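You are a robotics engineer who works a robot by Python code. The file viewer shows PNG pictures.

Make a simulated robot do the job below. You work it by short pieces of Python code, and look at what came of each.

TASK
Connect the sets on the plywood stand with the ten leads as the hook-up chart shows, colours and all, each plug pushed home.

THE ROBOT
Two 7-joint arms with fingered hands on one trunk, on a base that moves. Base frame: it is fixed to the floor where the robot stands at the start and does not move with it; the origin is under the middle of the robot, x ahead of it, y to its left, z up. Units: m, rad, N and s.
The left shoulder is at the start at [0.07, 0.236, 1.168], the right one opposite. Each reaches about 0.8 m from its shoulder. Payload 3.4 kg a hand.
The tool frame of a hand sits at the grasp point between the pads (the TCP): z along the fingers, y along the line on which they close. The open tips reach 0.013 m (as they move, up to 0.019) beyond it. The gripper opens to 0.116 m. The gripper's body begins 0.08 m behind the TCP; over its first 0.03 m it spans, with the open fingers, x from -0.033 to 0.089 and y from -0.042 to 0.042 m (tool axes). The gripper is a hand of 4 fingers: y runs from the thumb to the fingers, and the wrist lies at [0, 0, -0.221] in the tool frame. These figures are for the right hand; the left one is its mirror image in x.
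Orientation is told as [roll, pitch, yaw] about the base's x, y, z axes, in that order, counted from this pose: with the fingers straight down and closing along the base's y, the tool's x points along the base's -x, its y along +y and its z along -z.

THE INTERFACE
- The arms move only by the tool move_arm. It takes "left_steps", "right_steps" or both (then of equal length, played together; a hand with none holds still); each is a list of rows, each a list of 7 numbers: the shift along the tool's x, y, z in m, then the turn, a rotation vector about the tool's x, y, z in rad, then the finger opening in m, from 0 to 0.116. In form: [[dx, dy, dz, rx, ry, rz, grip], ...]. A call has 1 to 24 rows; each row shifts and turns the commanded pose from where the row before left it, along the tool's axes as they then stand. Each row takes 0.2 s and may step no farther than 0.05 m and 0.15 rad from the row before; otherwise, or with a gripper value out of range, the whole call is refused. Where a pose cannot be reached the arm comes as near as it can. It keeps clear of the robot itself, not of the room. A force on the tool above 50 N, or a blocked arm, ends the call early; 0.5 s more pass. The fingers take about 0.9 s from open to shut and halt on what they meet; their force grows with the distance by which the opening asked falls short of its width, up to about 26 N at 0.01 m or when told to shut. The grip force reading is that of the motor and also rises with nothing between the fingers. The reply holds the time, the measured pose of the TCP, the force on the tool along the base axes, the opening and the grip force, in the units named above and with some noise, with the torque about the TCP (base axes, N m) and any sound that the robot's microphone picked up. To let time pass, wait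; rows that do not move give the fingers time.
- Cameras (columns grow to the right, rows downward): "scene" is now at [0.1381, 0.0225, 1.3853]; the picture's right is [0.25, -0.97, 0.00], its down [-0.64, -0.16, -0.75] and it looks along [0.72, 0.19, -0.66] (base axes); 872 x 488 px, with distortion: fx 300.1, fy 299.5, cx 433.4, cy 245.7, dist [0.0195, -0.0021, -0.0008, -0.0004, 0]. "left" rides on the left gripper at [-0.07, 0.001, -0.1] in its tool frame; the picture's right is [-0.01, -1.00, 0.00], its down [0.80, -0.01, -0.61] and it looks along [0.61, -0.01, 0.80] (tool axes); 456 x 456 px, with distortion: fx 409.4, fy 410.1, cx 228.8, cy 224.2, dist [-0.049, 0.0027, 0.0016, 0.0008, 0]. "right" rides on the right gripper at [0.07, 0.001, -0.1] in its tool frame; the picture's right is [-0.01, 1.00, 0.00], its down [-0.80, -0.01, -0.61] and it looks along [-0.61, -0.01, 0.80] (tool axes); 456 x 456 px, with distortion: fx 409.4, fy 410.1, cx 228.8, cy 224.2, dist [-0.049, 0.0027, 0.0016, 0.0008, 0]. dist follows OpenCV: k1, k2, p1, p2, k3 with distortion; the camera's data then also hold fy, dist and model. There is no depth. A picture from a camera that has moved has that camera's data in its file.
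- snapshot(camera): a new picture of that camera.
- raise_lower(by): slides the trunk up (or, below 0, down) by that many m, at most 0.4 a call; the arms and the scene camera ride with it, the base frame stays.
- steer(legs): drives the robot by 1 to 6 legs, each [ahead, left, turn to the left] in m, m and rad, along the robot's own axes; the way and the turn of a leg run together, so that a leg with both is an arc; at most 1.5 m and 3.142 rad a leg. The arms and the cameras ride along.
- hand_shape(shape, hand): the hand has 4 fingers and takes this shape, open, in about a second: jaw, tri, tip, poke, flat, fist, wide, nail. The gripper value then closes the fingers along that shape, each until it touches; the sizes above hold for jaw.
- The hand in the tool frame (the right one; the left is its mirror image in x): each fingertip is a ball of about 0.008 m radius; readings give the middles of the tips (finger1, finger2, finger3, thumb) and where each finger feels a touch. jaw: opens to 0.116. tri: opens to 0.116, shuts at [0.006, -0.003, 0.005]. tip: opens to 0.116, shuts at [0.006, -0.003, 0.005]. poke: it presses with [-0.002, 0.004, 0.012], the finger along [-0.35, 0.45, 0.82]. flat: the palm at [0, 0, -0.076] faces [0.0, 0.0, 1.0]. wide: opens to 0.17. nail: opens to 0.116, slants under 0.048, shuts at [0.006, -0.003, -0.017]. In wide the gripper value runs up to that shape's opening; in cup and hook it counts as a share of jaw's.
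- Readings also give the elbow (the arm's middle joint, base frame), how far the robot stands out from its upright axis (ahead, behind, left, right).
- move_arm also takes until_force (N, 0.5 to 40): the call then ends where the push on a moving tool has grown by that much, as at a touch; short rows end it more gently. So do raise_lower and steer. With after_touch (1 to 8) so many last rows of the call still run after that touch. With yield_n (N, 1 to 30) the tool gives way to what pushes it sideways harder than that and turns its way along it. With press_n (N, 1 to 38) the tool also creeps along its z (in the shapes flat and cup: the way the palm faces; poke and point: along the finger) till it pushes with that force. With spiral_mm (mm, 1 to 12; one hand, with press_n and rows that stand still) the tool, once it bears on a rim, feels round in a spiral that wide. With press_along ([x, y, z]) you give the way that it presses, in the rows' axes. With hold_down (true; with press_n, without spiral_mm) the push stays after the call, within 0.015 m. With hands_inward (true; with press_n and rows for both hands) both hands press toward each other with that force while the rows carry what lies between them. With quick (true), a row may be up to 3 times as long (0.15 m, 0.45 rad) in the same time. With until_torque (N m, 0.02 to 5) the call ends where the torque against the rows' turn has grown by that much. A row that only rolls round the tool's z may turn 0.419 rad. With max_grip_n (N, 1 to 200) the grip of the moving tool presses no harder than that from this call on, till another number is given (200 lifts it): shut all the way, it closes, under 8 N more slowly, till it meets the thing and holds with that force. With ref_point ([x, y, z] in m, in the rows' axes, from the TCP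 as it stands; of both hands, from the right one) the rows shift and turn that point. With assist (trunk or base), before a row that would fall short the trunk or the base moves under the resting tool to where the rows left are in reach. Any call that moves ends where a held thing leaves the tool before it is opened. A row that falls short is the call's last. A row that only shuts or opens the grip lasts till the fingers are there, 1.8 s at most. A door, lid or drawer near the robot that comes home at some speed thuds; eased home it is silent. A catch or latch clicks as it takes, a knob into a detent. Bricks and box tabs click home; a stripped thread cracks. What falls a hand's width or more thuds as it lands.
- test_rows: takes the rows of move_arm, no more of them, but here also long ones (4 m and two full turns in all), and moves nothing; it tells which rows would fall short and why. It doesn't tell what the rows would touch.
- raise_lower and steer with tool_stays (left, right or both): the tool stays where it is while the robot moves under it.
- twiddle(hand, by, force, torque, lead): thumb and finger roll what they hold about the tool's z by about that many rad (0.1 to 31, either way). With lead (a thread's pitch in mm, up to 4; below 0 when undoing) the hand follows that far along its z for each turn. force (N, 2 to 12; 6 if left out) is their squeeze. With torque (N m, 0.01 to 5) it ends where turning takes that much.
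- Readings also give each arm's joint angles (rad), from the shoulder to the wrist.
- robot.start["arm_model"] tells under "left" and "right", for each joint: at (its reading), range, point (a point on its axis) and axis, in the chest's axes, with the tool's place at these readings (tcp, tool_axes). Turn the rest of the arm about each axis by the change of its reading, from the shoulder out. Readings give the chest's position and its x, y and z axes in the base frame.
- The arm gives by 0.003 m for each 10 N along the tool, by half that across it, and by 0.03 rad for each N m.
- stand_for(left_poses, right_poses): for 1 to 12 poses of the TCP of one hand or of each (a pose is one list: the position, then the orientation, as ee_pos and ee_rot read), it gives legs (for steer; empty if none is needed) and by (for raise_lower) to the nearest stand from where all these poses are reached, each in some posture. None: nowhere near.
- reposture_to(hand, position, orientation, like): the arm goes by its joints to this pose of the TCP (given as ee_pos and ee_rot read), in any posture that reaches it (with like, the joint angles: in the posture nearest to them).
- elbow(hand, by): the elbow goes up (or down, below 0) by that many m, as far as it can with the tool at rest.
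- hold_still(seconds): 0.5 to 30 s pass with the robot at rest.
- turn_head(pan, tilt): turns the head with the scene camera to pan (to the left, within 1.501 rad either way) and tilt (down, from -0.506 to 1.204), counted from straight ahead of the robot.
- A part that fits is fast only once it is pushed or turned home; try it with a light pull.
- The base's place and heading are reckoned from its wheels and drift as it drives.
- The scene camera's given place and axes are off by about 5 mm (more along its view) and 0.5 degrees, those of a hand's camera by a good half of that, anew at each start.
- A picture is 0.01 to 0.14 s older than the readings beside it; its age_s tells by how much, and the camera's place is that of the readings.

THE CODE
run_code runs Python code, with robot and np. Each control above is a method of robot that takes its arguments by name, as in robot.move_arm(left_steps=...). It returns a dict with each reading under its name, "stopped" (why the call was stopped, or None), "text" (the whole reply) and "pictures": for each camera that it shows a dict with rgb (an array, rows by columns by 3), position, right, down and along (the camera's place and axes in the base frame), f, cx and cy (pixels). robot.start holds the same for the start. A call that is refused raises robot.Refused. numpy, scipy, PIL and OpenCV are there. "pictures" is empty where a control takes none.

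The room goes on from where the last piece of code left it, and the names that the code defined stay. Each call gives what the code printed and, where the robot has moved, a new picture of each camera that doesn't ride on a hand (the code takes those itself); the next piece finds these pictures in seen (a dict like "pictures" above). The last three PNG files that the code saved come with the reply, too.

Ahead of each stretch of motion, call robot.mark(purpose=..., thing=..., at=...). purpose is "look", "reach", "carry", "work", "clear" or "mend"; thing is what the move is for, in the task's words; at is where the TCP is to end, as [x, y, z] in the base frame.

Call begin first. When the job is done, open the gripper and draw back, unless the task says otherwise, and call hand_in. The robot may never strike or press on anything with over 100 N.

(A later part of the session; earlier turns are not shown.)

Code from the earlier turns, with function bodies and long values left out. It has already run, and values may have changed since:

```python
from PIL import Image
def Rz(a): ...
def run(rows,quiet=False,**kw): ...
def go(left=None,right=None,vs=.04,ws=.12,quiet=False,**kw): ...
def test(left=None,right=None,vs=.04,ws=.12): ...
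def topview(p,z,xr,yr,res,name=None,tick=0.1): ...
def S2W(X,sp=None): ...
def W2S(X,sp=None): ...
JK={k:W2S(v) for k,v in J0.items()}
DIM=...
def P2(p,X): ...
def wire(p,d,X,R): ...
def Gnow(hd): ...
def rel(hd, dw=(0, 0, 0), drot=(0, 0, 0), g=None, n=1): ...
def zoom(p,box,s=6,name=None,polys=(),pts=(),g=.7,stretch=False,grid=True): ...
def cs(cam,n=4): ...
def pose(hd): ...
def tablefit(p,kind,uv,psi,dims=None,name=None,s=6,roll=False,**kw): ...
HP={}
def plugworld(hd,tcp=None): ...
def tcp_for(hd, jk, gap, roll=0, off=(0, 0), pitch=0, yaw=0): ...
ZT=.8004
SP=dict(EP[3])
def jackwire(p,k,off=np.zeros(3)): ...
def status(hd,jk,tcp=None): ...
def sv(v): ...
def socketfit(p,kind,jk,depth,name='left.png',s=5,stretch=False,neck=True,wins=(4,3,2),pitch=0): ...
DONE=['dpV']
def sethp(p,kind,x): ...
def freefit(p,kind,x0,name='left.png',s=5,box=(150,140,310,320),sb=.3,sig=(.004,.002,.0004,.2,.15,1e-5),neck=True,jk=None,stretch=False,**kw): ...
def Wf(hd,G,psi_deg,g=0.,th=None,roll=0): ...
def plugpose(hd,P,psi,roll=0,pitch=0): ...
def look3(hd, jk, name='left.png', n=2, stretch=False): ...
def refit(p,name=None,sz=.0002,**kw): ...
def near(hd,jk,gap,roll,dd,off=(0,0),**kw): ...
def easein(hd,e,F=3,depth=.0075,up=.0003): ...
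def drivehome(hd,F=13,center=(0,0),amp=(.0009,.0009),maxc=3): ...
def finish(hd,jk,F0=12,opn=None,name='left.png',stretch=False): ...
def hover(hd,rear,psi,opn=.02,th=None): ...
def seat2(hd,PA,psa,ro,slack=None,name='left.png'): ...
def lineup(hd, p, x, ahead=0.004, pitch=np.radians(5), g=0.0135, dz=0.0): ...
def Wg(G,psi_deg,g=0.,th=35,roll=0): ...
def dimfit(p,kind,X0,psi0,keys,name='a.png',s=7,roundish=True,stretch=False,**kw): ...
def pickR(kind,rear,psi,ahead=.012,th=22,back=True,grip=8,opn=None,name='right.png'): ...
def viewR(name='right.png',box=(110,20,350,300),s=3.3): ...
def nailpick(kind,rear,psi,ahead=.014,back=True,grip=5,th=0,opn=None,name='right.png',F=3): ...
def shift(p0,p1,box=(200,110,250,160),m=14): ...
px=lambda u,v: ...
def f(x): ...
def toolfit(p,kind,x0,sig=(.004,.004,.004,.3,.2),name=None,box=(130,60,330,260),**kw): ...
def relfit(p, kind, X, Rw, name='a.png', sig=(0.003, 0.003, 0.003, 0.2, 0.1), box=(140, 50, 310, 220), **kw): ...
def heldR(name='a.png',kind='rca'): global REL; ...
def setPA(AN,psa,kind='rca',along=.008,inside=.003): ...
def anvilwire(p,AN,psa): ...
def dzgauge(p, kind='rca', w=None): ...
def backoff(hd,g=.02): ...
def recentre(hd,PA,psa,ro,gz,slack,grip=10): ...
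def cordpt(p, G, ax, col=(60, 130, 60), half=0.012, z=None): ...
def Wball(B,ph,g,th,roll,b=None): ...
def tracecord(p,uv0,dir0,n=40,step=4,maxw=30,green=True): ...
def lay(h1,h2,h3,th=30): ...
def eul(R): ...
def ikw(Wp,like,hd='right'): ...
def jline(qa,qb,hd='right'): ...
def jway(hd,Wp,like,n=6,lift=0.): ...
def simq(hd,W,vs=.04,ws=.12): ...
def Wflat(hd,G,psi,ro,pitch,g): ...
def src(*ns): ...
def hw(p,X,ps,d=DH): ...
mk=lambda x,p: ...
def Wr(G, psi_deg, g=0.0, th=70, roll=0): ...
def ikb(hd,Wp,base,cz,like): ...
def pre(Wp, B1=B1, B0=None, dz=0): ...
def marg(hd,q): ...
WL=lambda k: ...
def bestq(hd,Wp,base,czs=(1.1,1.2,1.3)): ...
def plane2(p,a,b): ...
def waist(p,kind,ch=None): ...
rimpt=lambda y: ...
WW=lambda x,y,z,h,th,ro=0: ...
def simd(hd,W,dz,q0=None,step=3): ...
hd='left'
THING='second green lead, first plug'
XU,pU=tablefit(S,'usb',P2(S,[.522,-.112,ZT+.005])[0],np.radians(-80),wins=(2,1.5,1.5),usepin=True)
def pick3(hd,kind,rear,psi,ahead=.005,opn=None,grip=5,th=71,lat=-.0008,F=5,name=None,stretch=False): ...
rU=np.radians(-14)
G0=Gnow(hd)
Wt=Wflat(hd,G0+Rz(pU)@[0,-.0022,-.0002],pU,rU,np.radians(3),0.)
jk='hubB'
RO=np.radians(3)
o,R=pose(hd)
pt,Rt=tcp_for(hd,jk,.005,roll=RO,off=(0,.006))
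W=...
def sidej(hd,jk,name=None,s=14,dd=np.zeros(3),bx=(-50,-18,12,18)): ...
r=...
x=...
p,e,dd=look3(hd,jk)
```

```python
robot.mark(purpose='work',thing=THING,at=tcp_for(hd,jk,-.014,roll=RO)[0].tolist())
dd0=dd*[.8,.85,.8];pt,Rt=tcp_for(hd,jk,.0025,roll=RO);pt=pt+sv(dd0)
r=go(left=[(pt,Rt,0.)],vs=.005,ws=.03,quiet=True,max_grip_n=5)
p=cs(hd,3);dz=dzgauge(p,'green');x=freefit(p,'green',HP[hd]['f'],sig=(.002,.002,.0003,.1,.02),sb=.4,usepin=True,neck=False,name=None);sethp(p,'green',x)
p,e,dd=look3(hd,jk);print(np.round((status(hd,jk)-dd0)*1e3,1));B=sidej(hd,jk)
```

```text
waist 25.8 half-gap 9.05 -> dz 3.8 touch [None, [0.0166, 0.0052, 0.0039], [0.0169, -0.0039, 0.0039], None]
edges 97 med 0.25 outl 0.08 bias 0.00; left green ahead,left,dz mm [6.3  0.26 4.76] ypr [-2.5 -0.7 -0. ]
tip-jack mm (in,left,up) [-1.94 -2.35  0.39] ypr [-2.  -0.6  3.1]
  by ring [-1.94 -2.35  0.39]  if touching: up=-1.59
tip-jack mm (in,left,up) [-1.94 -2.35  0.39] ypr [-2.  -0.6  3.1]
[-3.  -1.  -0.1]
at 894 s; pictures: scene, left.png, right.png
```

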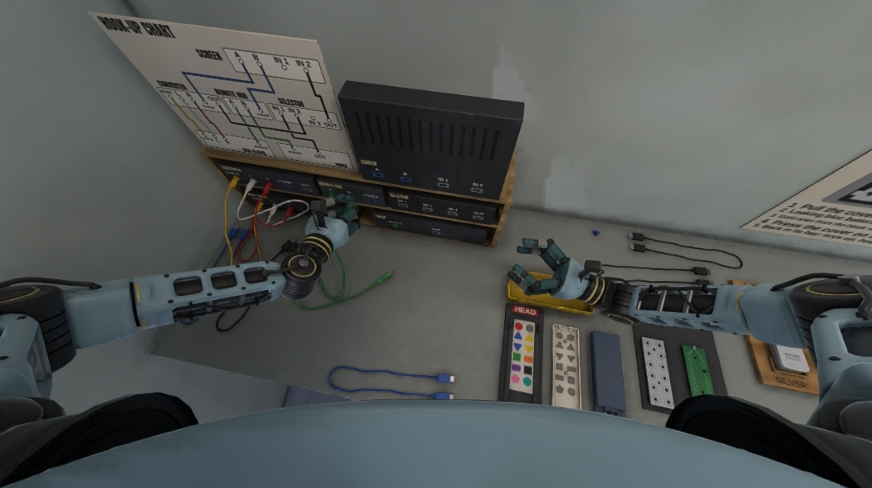

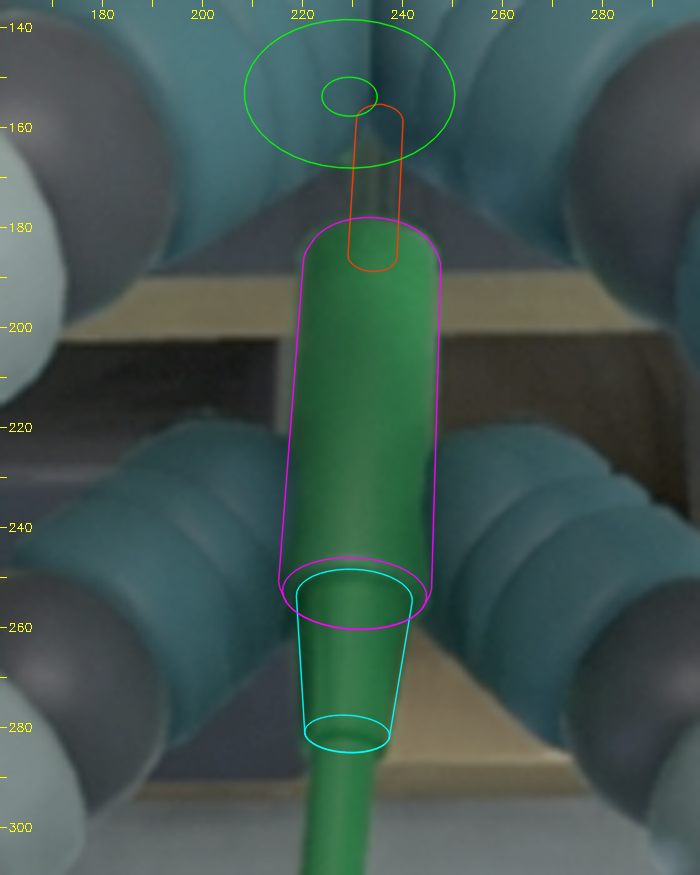

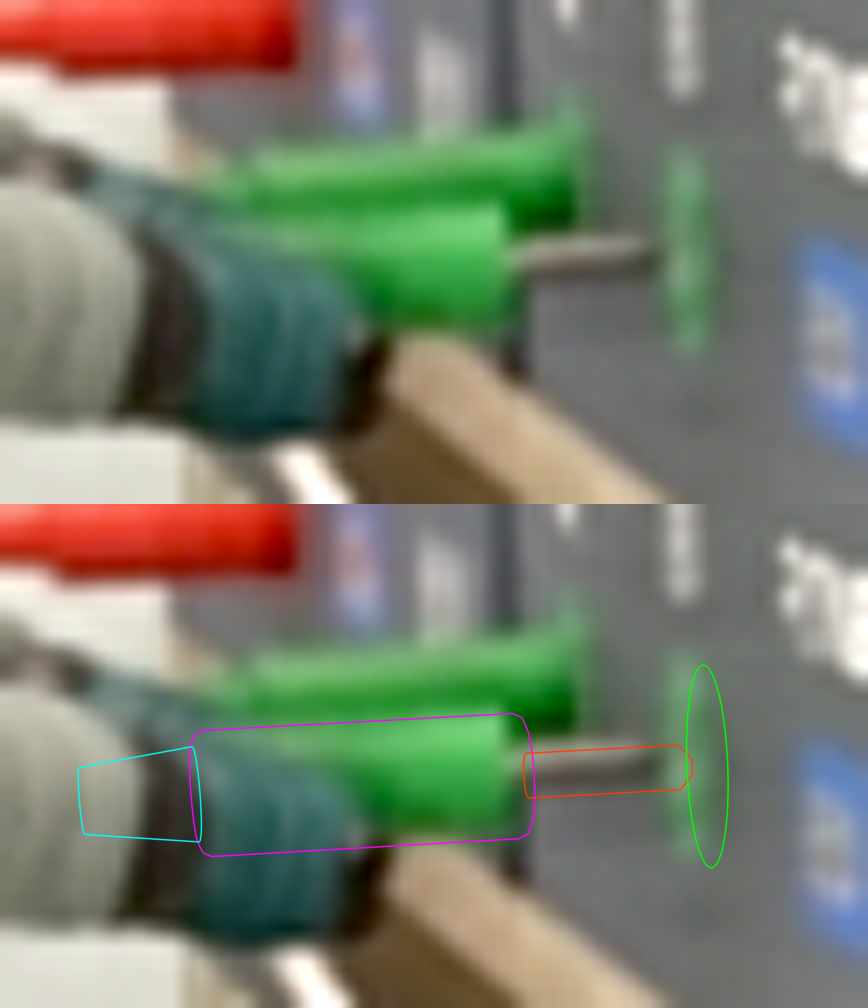

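```python
r=easein(hd,np.array([-.003,-.001,0]),F=2.5,depth=.009,up=0);print(r['left_wrist_force'],r.get('left_touch'))
p=cs(hd,3);dz=dzgauge(p,'green');x=freefit(p,'green',HP[hd]['f'],sig=(.002,.002,.0003,.1,.02),sb=.4,usepin=True,neck=False,name=None);sethp(p,'green',x)
p,e,dd=look3(hd,jk);B=sidej(hd,jk)
```

```text
t=895.5 stopped=stopped in row 6 (left hand): the force on the tool changed by as much as was asked; the commanded pose now lies on the row's line, as far along as the tool got
 l p=[0.8142, 0.1928, 0.9508] e=[0.169, -1.251, -0.071] F=[-1.4, 0.7, -0.6] gap=0.0008 gf=5.0 elb=[0.403, 0.3258, 1.1942] q=[0.77, 0.96, -1.62, 1.78, -0.76, -0.81, -2.74]
 r p=[0.7829, -0.2196, 0.9441] e=[-3.093, 1.482, 1.475] F=[0.9, -0.5, 0.0] gap=0.0498 gf=0.1 elb=[0.6565, -0.5263, 1.2006] q=[0.9, 0.95, -2.11, 1.32, 0.77, 1.25, 1.78]
  >> left_touch: [-, [0.0168, 0.0049, 0.0038], [0.0169, -0.004, 0.0038], -] | left joints allow a turn about the tool's z of: [0.698, -6.283] | stopped in row 6 (left hand): the force on the tool changed by as much as was asked; the commanded pose now lies on the row's line, as far along as the tool got
[-1.4, 0.7, -0.6] [None, [0.0168, 0.0049, 0.0038], [0.0169, -0.004, 0.0038], None]
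waist 26.7 half-gap 8.70 -> dz 4.4 touch [None, [0.0168, 0.0049, 0.0038], [0.0169, -0.004, 0.0038], None]
edges 98 med 0.33 outl 0.05 bias 0.00; left green ahead,left,dz mm [7.18 0.55 4.75] ypr [ 1.5 -1.2  0. ]
tip-jack mm (in,left,up) [ 4.69 -1.86  2.6 ] ypr [ 2.  -1.3  3.1]
ring shift px [ 4.43 -2.35] n 22 med 0.22
  by ring [ 3.85 -0.21  2.28]  if touching: up=6.57
at 896 s; pictures: scene, left.png, right.png
```

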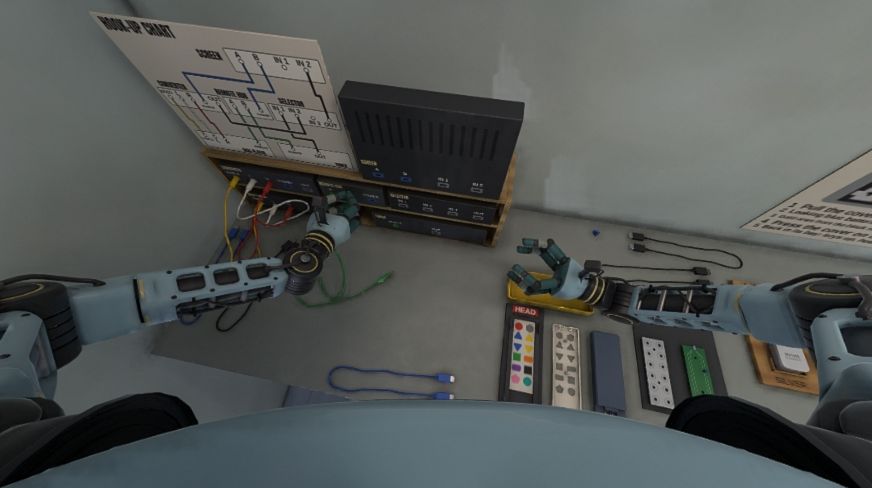

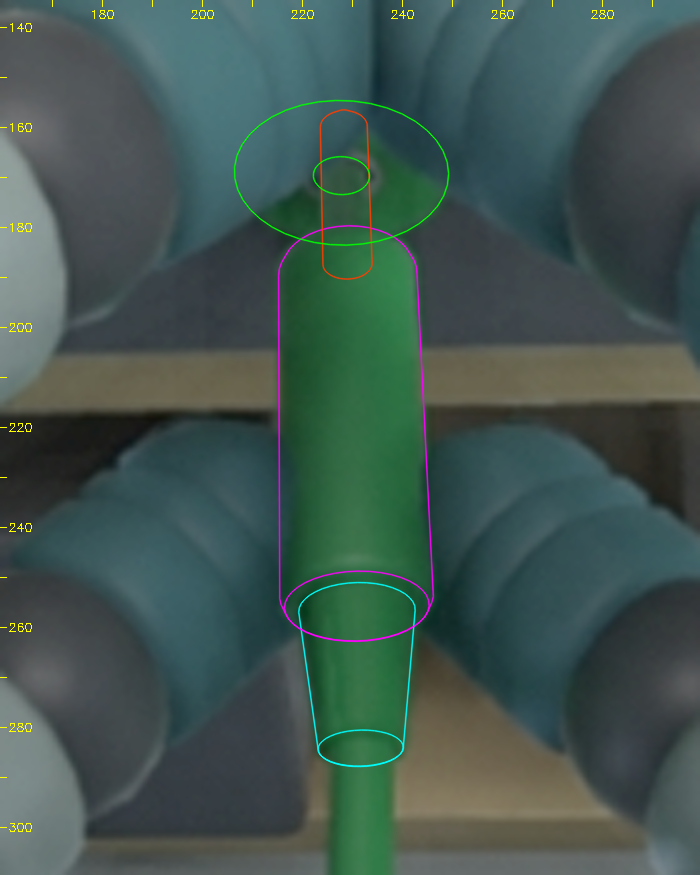

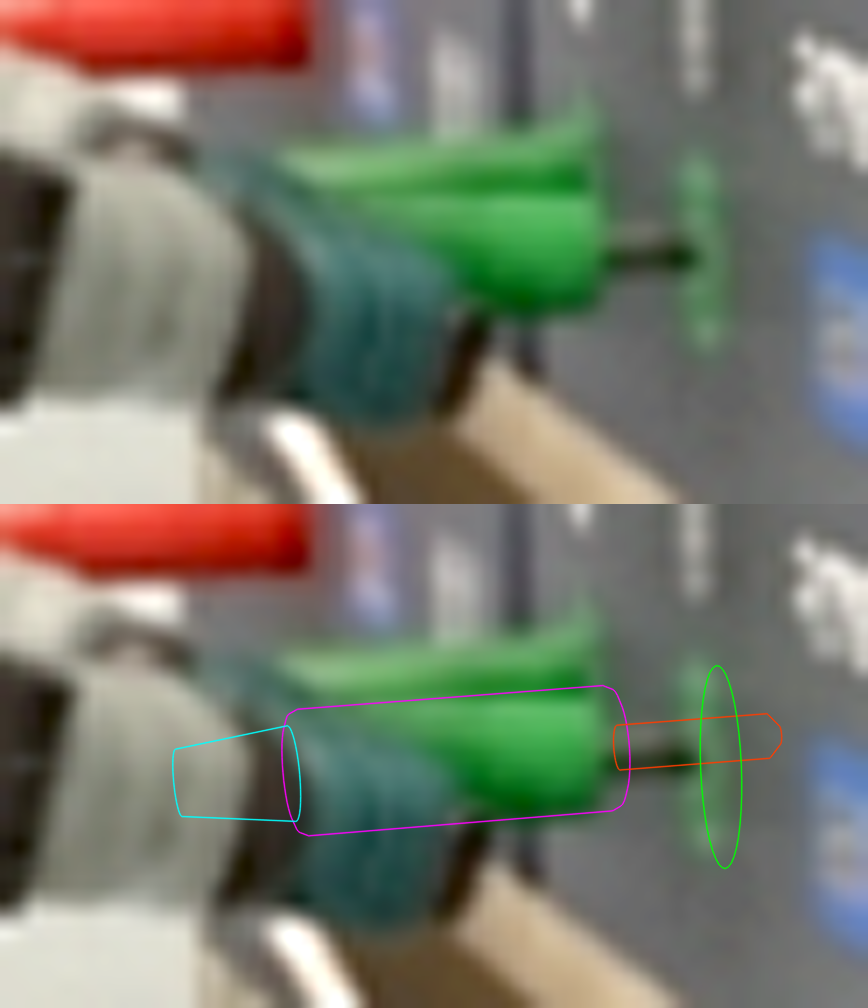

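```python
G0=Gnow(hd);J=S2W(JK[jk]+dd*[1,1,.8]);print('G from socket',np.round(W2S(G0)-W2S(J),4))
Gt=J+sv([-.0312,-.0003,-.0012]);Wt=Wflat(hd,Gt,SP['yaw'],RO,np.radians(4),.0095)
r=run({hd:[[0,0,0,0,0,0,.0095]]},quiet=True)
r=go(left=[Wt],vs=.002,ws=.03,quiet=True);print(np.round(W2S(Gnow(hd))-W2S(J),4),r['left_wrist_force'],r.get('left_touch'),r.get('heard'))
p=cs(hd,4);g,x=socketfit(p,'green',jk,.006,neck=False,wins=(4,3,2),pitch=-.03)
x=np.array([g[0],-g[1],-g[2],0,np.radians(3)]);sethp(p,'green',x);B=sidej(hd,jk)
```

```text
G from socket [-0.0309 -0.0017 -0.0032]
[-0.0312  0.0012 -0.0033] [-0.3, -0.1, 0.3] None None
edges 117 med 0.39 outl 0.08 bias 0.10; ring [ 3.3593 -0.7852] DEPTH 4.48 of 14.0 yaw -1.1 pitch -6.4
  G from rear face (ahead,left,up) mm [6.77 0.26 0.24]  G from socket axis [-30.58   0.81  -3.17]
at 898 s; pictures: scene, left.png, right.png
```

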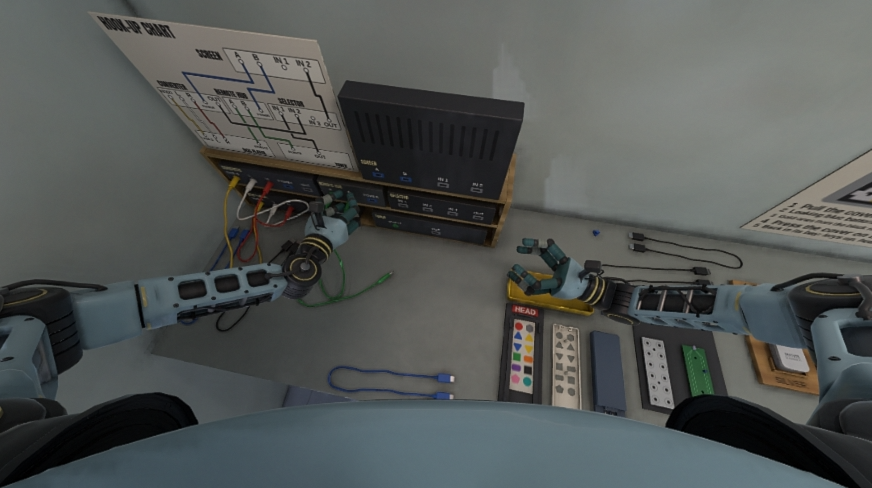

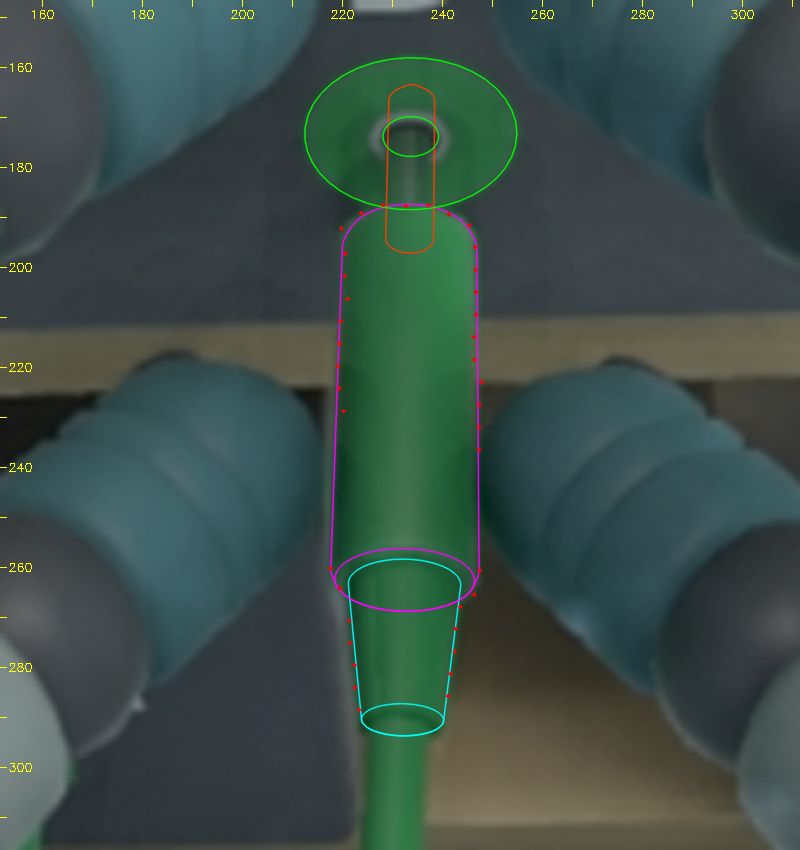

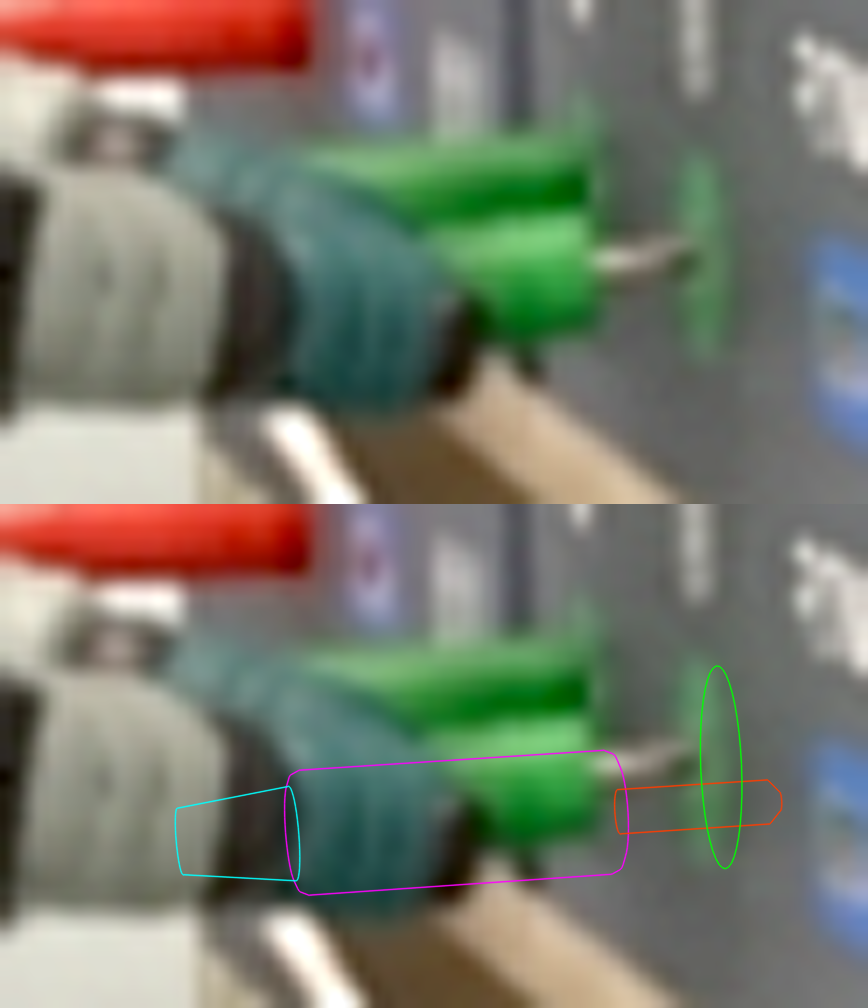

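```python
r=run({hd:rel(hd,sv([-.0014,-.0003,-.0002]))+rel(hd,(0,0,0))+[[0,0,0,0,0,0,0.]]*2},max_grip_n=9,quiet=True);print(np.round(W2S(Gnow(hd))-W2S(J),4),r['left_wrist_force'],r.get('left_touch'))
p=cs(hd,3);dzgauge(p,'green')
e=W2S(Gnow(hd))-W2S(J)
r=run({hd:rel(hd,sv([.001,-(e[1]-.0004)*.7,-e[2]-.0005]),n=3)+rel(hd,(0,0,0))},quiet=True);print(np.round(W2S(Gnow(hd))-W2S(J),4),r['left_wrist_force'],r.get('left_touch'))
p=cs(hd,4);dzgauge(p,'green');x=freefit(p,'green',[.0055,0.0003,0,0.,np.radians(3)],sig=(.003,.002,.0004,.25,.03),sb=.4,usepin=True,neck=False,name=None);sethp(p,'green',x)
p,e,dd=look3(hd,jk);B=sidej(hd,jk)
```

```text
[-0.0323  0.0004 -0.0035] [0.5, 0.3, -0.1] [None, [0.0186, 0.004, 0.0053], [0.0196, -0.0045, 0.0049], None]
waist 20.5 half-gap 10.55 -> dz 0.0 touch [None, [0.0186, 0.004, 0.0053], [0.0196, -0.0045, 0.0049], None]
[-0.0337  0.0022 -0.0017] [-2.2, -0.5, -0.7] [None, [0.0188, 0.0033, 0.005], [0.0193, -0.0049, 0.0061], None]
waist 20.0 half-gap 10.55 -> dz -0.3 touch [None, [0.0188, 0.0033, 0.005], [0.0193, -0.0049, 0.0061], None]
edges 104 med 0.32 outl 0.09 bias 0.14; left green ahead,left,dz mm [ 5.33 -0.46  0.07] ypr [-1.   0.8 -0. ]
tip-jack mm (in,left,up) [ 3.79 -0.68  0.38] ypr [-1.3 -2.8  2.8]
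ring shift px [2.02 1.6 ] n 31 med 0.04
  by ring [4.38 0.08 0.69]  if touching: up=5.00
at 900 s; pictures: scene, left.png, right.png
```

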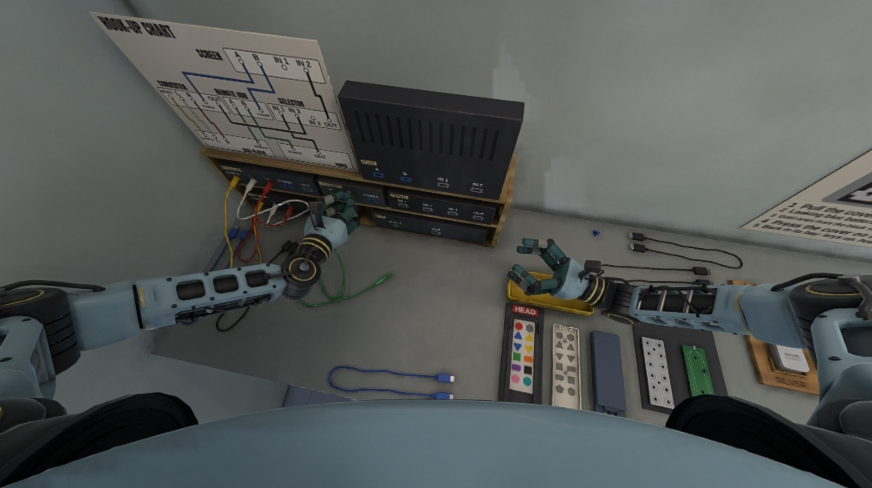

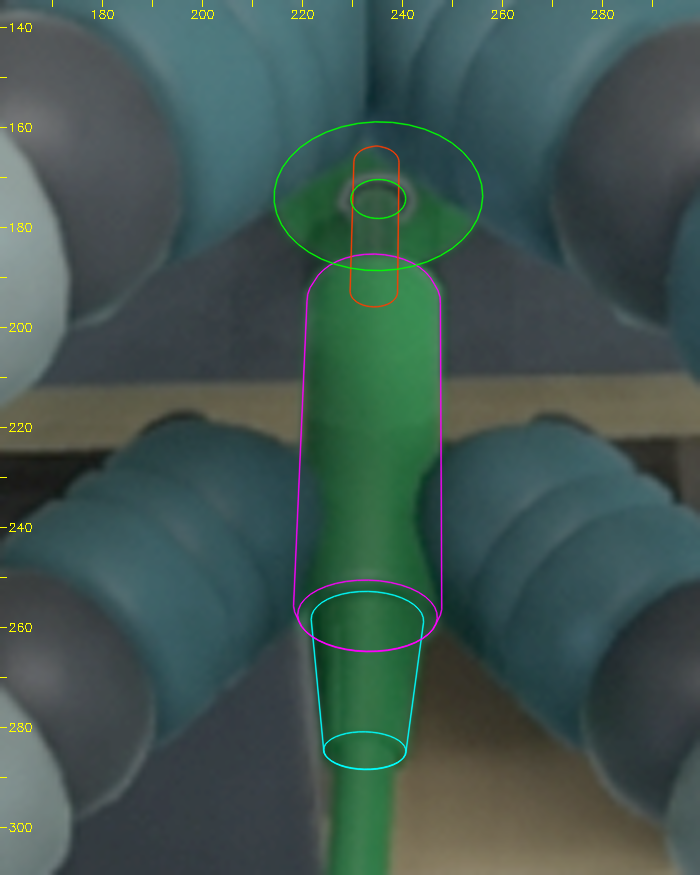

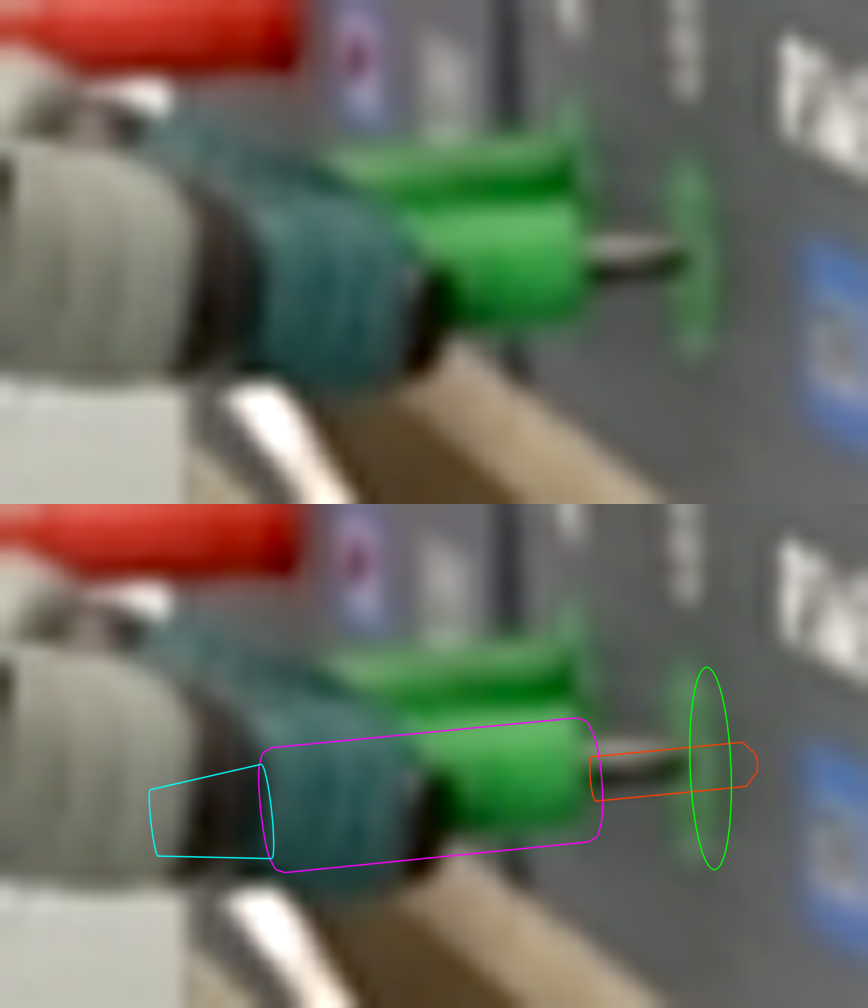

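```python
r=run({hd:rel(hd,sv([0,-.0005,.0005]))},max_grip_n=200,quiet=True)
r=drivehome(hd,11,center=(0,0),amp=(.0005,.0005),maxc=1)
if 'snap' not in str(r.get('heard')): r=drivehome(hd,15.5,center=(0,0),amp=(.0006,.0006),maxc=3)
print(r.get('left_touch'));p,e,dd=look3(hd,jk);print(waist(p,'green'));B=sidej(hd,jk)
```

```text
902.9 [-7.0, -0.4, 0.2] [-27.3 -49.3 936.5] None None
904.6 [-13.9, -1.1, 0.8] [-24.3 -46.8 935.7] None None
906.2 [-14.1, -0.2, 0.1] [-22.2 -48.6 935.1] snap None
[None, [0.0189, 0.0041, 0.0043], [0.0184, -0.005, 0.004], None]
tip-jack mm (in,left,up) [14.43 -1.78  0.18] ypr [-1.2 -2.3  2.9]
ring shift px [3.17 4.23] n 81 med 0.24
  by ring [15.92 -0.64  0.88]  if touching: up=18.44
(np.float64(14.275416056315123), np.float64(234.07118479410806))
at 906 s; pictures: scene, left.png, right.png
```

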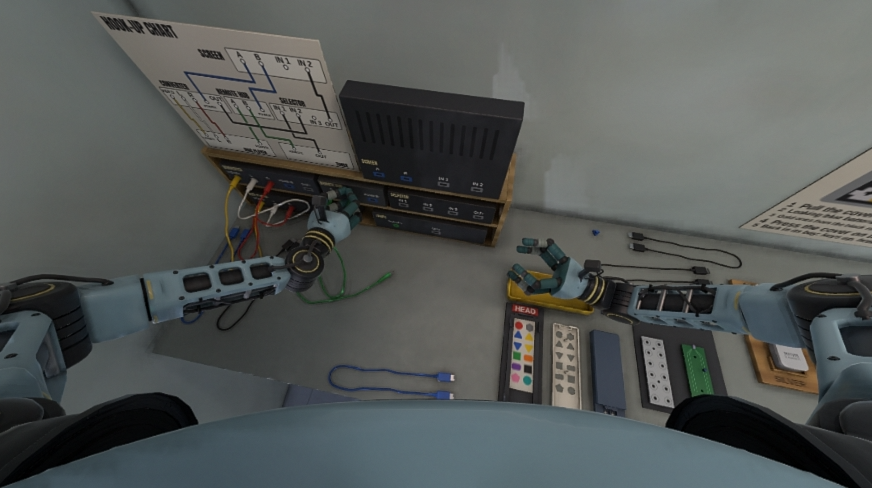

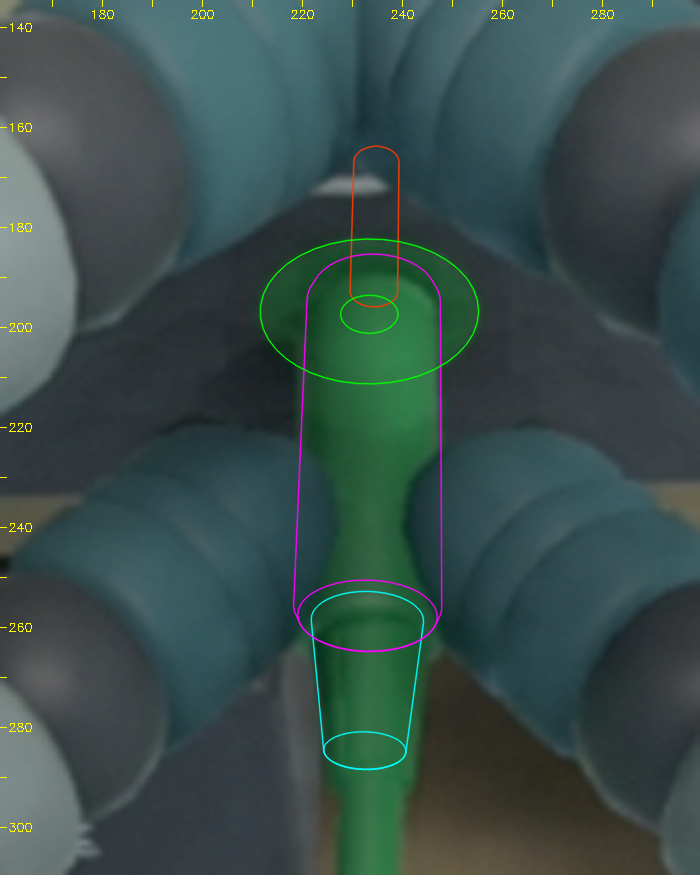

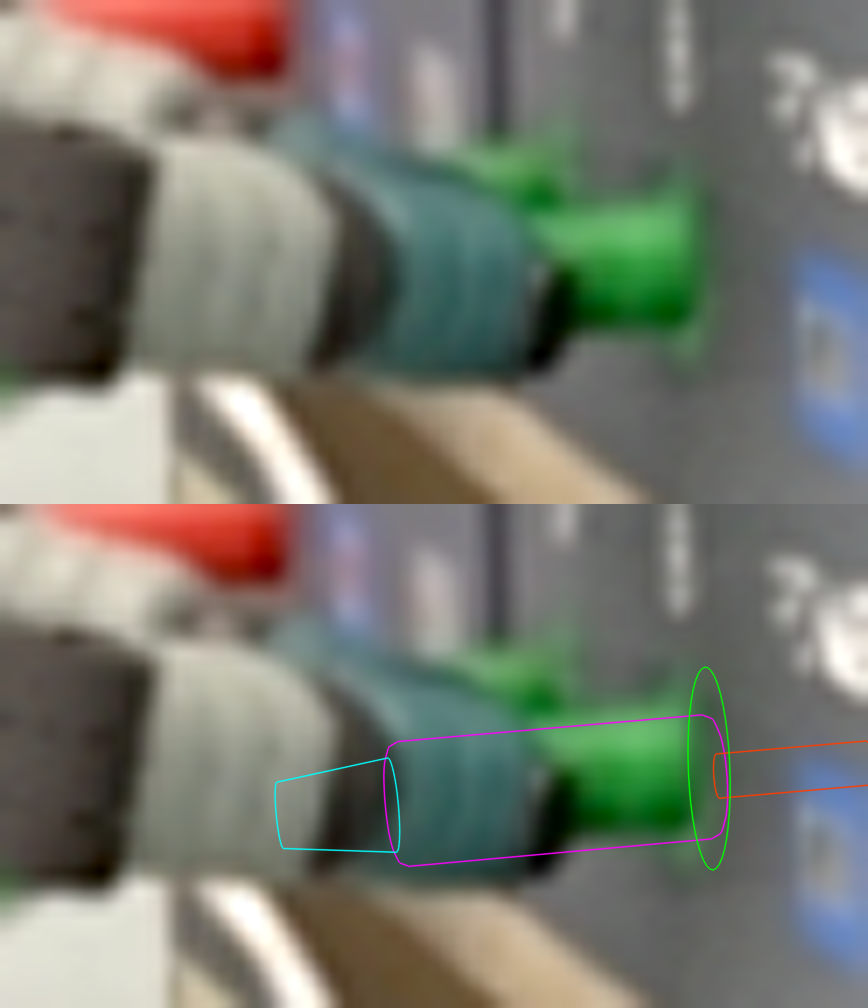

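```python
p=finish(hd,jk,12); DONE.append(jk)
S=cs('scene',8);topview(S,ZT+.004,(.5,.88),(-.1,.4),.0005,'a.png',tick=.05)
XA,pA=tablefit(S,'green',(381,280),np.radians(-35),wins=(3,2,1.5,1.5))
```

```text
pull (in,left,up) N [-1.8  0.4 -0.2] None
pull (in,left,up) N [ 3.5  0.6 -0.6] None
None 910.1
edges 132 med 0.18 outl 0.05 bias 0.25; ring [ 3.2214 -2.1785] DEPTH 14.27 of 14.0 yaw -0.3 pitch -3.3
  G from rear face (ahead,left,up) mm [4.54 0.29 2.75]  G from socket axis [-23.31   0.49   1.39]
edges 18 med 0.39 outl 0.11 bias 0.19; green rear [0.7025 0.0901 0.8053] psi -39.9
at 910 s; pictures: scene, left.png, a.png
```

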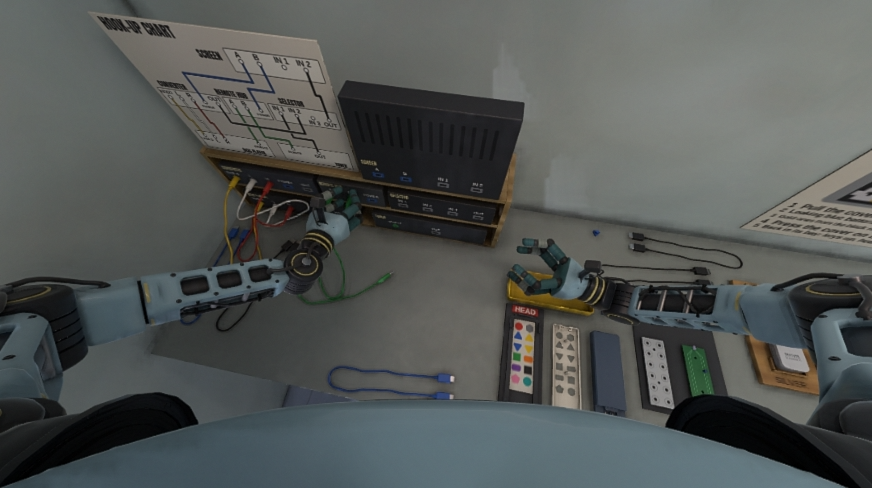

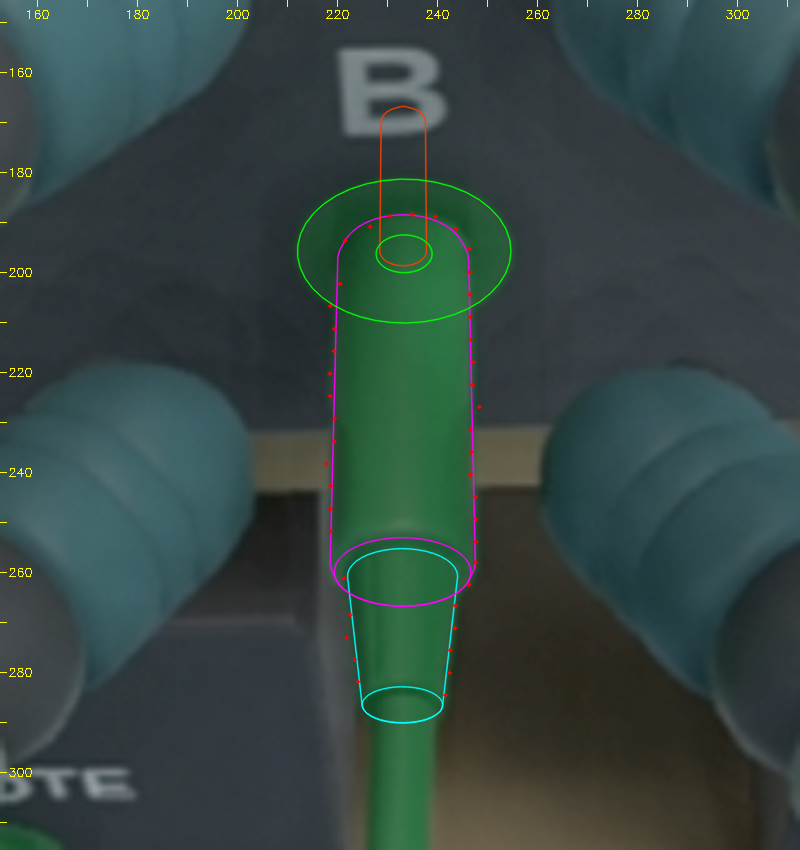

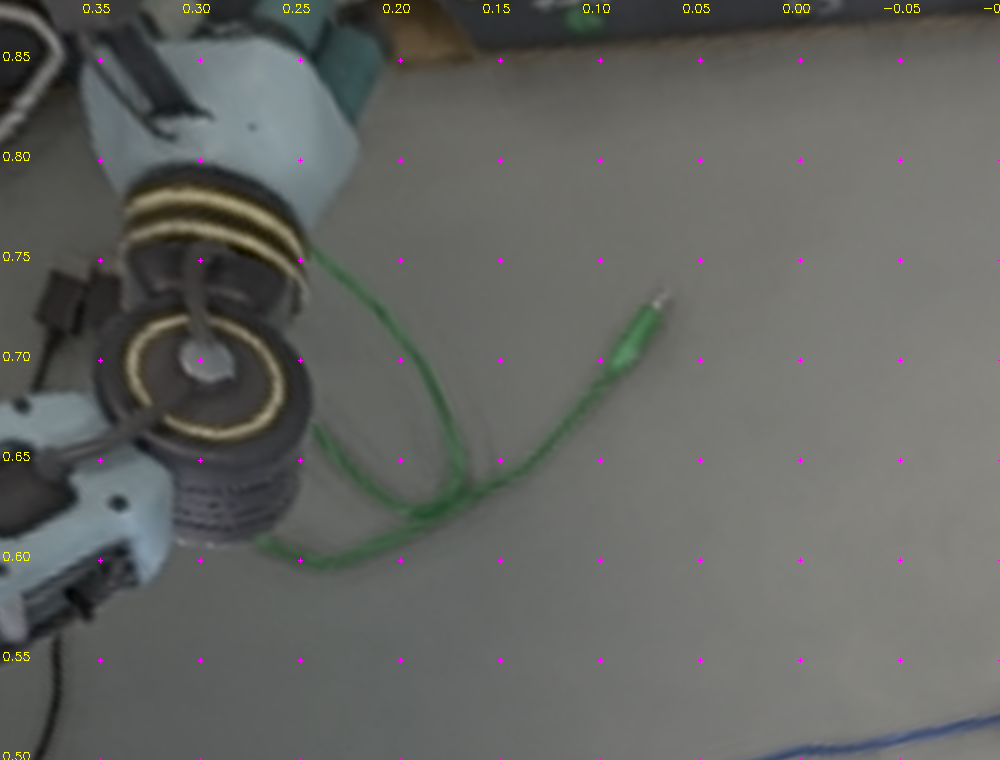

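```python
THING='second green lead, second plug';pA=np.radians(-36)
Wh=hover(hd,XA,pA,opn=.0175,th=71);o,R=pose(hd)
W=[(o+sv([-.025,0,.006]),R,.02),(o+sv([-.075,-.02,.02]),R,.02),Wf(hd,[.70,.115,.875],-28,.0175,71),Wh]
r=test(left=W,vs=.03);robot.mark(purpose='reach',thing=THING,at=Wh[0].tolist())
r=go(left=W,vs=.03,ws=.12,quiet=True)
p=cs(hd,4);X1,p1=tablefit(p,'green',P2(p,XA)[0],pA,name='left.png',wins=(12,9,7,5,3,2,1.5))
B=cs('right',6);zoom(B,(0,0,456,300),2.4,'right.png')
```

```text
11 rows: every row is in reach
left fingertips at the last pose, as now bent (base frame): [[0.714, 0.103, 0.863], [0.704, 0.11, 0.828], [0.684, 0.082, 0.828], [0.695, 0.076, 0.863]]
edges 119 med 0.39 outl 0.03 bias -0.05; green rear [0.7016 0.0871 0.8053] psi -35.0
at 913 s; pictures: scene, left.png, right.png
```

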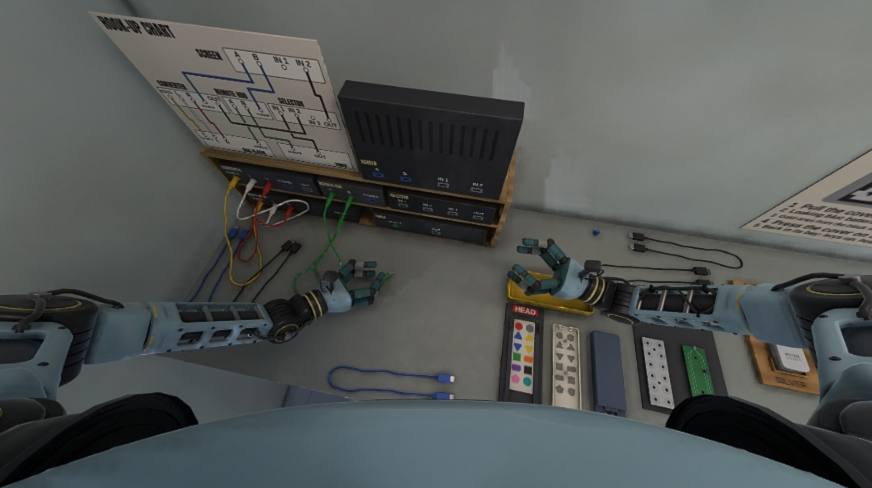

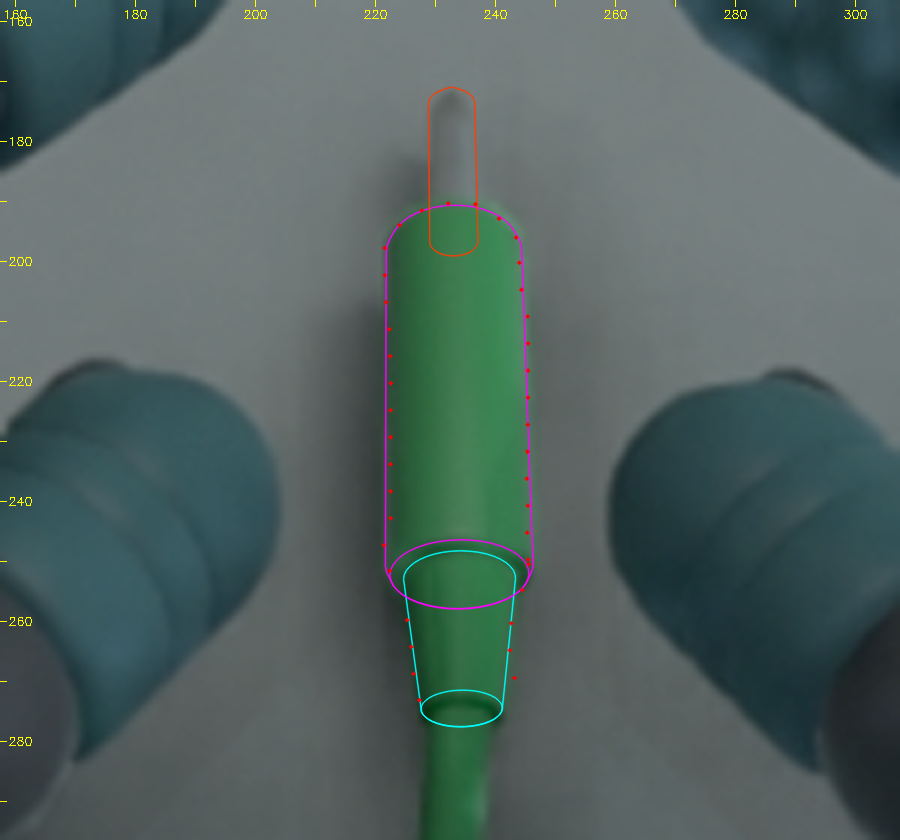

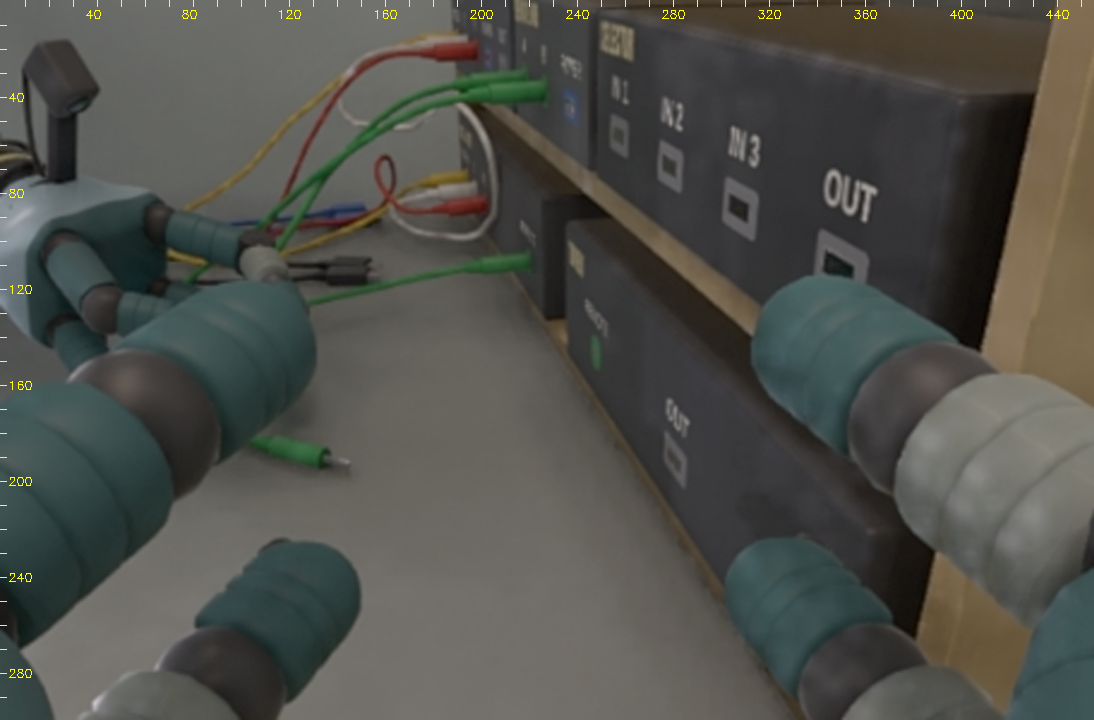

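```python
p=pick3(hd,'green',X1,p1,ahead=.0055,grip=5,th=72,name='a.png');dz=dzgauge(p,'green')
jk='tuRem';RO=0.;o,R=pose(hd);pt,Rt=tcp_for(hd,jk,.004,roll=RO,off=(-.001,.004))
W=[(o+[.006,0,.01],R,0.),plugpose(hd,[.765,.089,.832],np.radians(-8))+(0.,),(pt,Rt,0.)]
r=test(left=W,vs=.025,ws=.12);robot.mark(purpose='carry',thing=THING,at=pt.tolist())
r=go(left=W,vs=.022,ws=.12,quiet=True,max_grip_n=4.5);print(r['left_wrist_force'],np.round(r['left_joint angles'],2))
p=cs(hd,4);dz=dzgauge(p,'green');x=freefit(p,'green',HP[hd]['f'],sig=(.002,.002,.0003,.1,.03),sb=.4,usepin=True,neck=False,name=None);sethp(p,'green',x);p,e,dd=look3(hd,jk);B=sidej(hd,jk,bx=(-58,-18,12,18),s=12)
```

```text
off [ 1.7 -0.9  0. ] G [0.7065 0.0833 0.8068] [0.5, 1.3, 4.8] [None, [0.021, 0.0059, 0.0077], [0.0208, -0.0081, 0.0074], None] [[-0.0188, 0.0057, 0.0041], [0.0196, 0.0099, 0.0056], [0.0192, -0.0119, 0.0052], [-0.0184, -0.0054, 0.0036]] 916.8
edges 110 med 0.28 outl 0.10 bias 0.30; left green ahead,left,dz mm [ 6.47 -0.94 -2.52] ypr [-3.  -0.1  0. ]
waist 20.0 half-gap 10.90 -> dz -1.1 touch [None, [0.021, 0.0059, 0.0077], [0.0208, -0.0081, 0.0074], None]
8 rows: every row is in reach
left fingertips at the last pose, as now bent (base frame): [[0.821, 0.103, 0.878], [0.809, 0.106, 0.842], [0.812, 0.084, 0.842], [0.822, 0.091, 0.878]]
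[0.5, -0.3, -0.7] [ 0.46  0.56 -1.43  1.45 -0.96 -0.88 -2.72]
waist 14.9 half-gap 10.50 -> dz -5.4 touch [None, [0.02, 0.0033, 0.0044], [0.0198, -0.0061, 0.005], None]
edges 110 med 0.31 outl 0.06 bias 0.11; left green ahead,left,dz mm [ 6.79 -1.35 -2.5 ] ypr [-1.8 -1.1  0. ]
tip-jack mm (in,left,up) [-4.67 -1.17  5.16] ypr [ 1.1 -0.8  0.3]
ring shift px [0.78 0.46] n 32 med 0.24
  by ring [-4.51 -0.84  5.24]  if touching: up=0.23
at 919 s; pictures: scene, a.png, left.png, right.png
```

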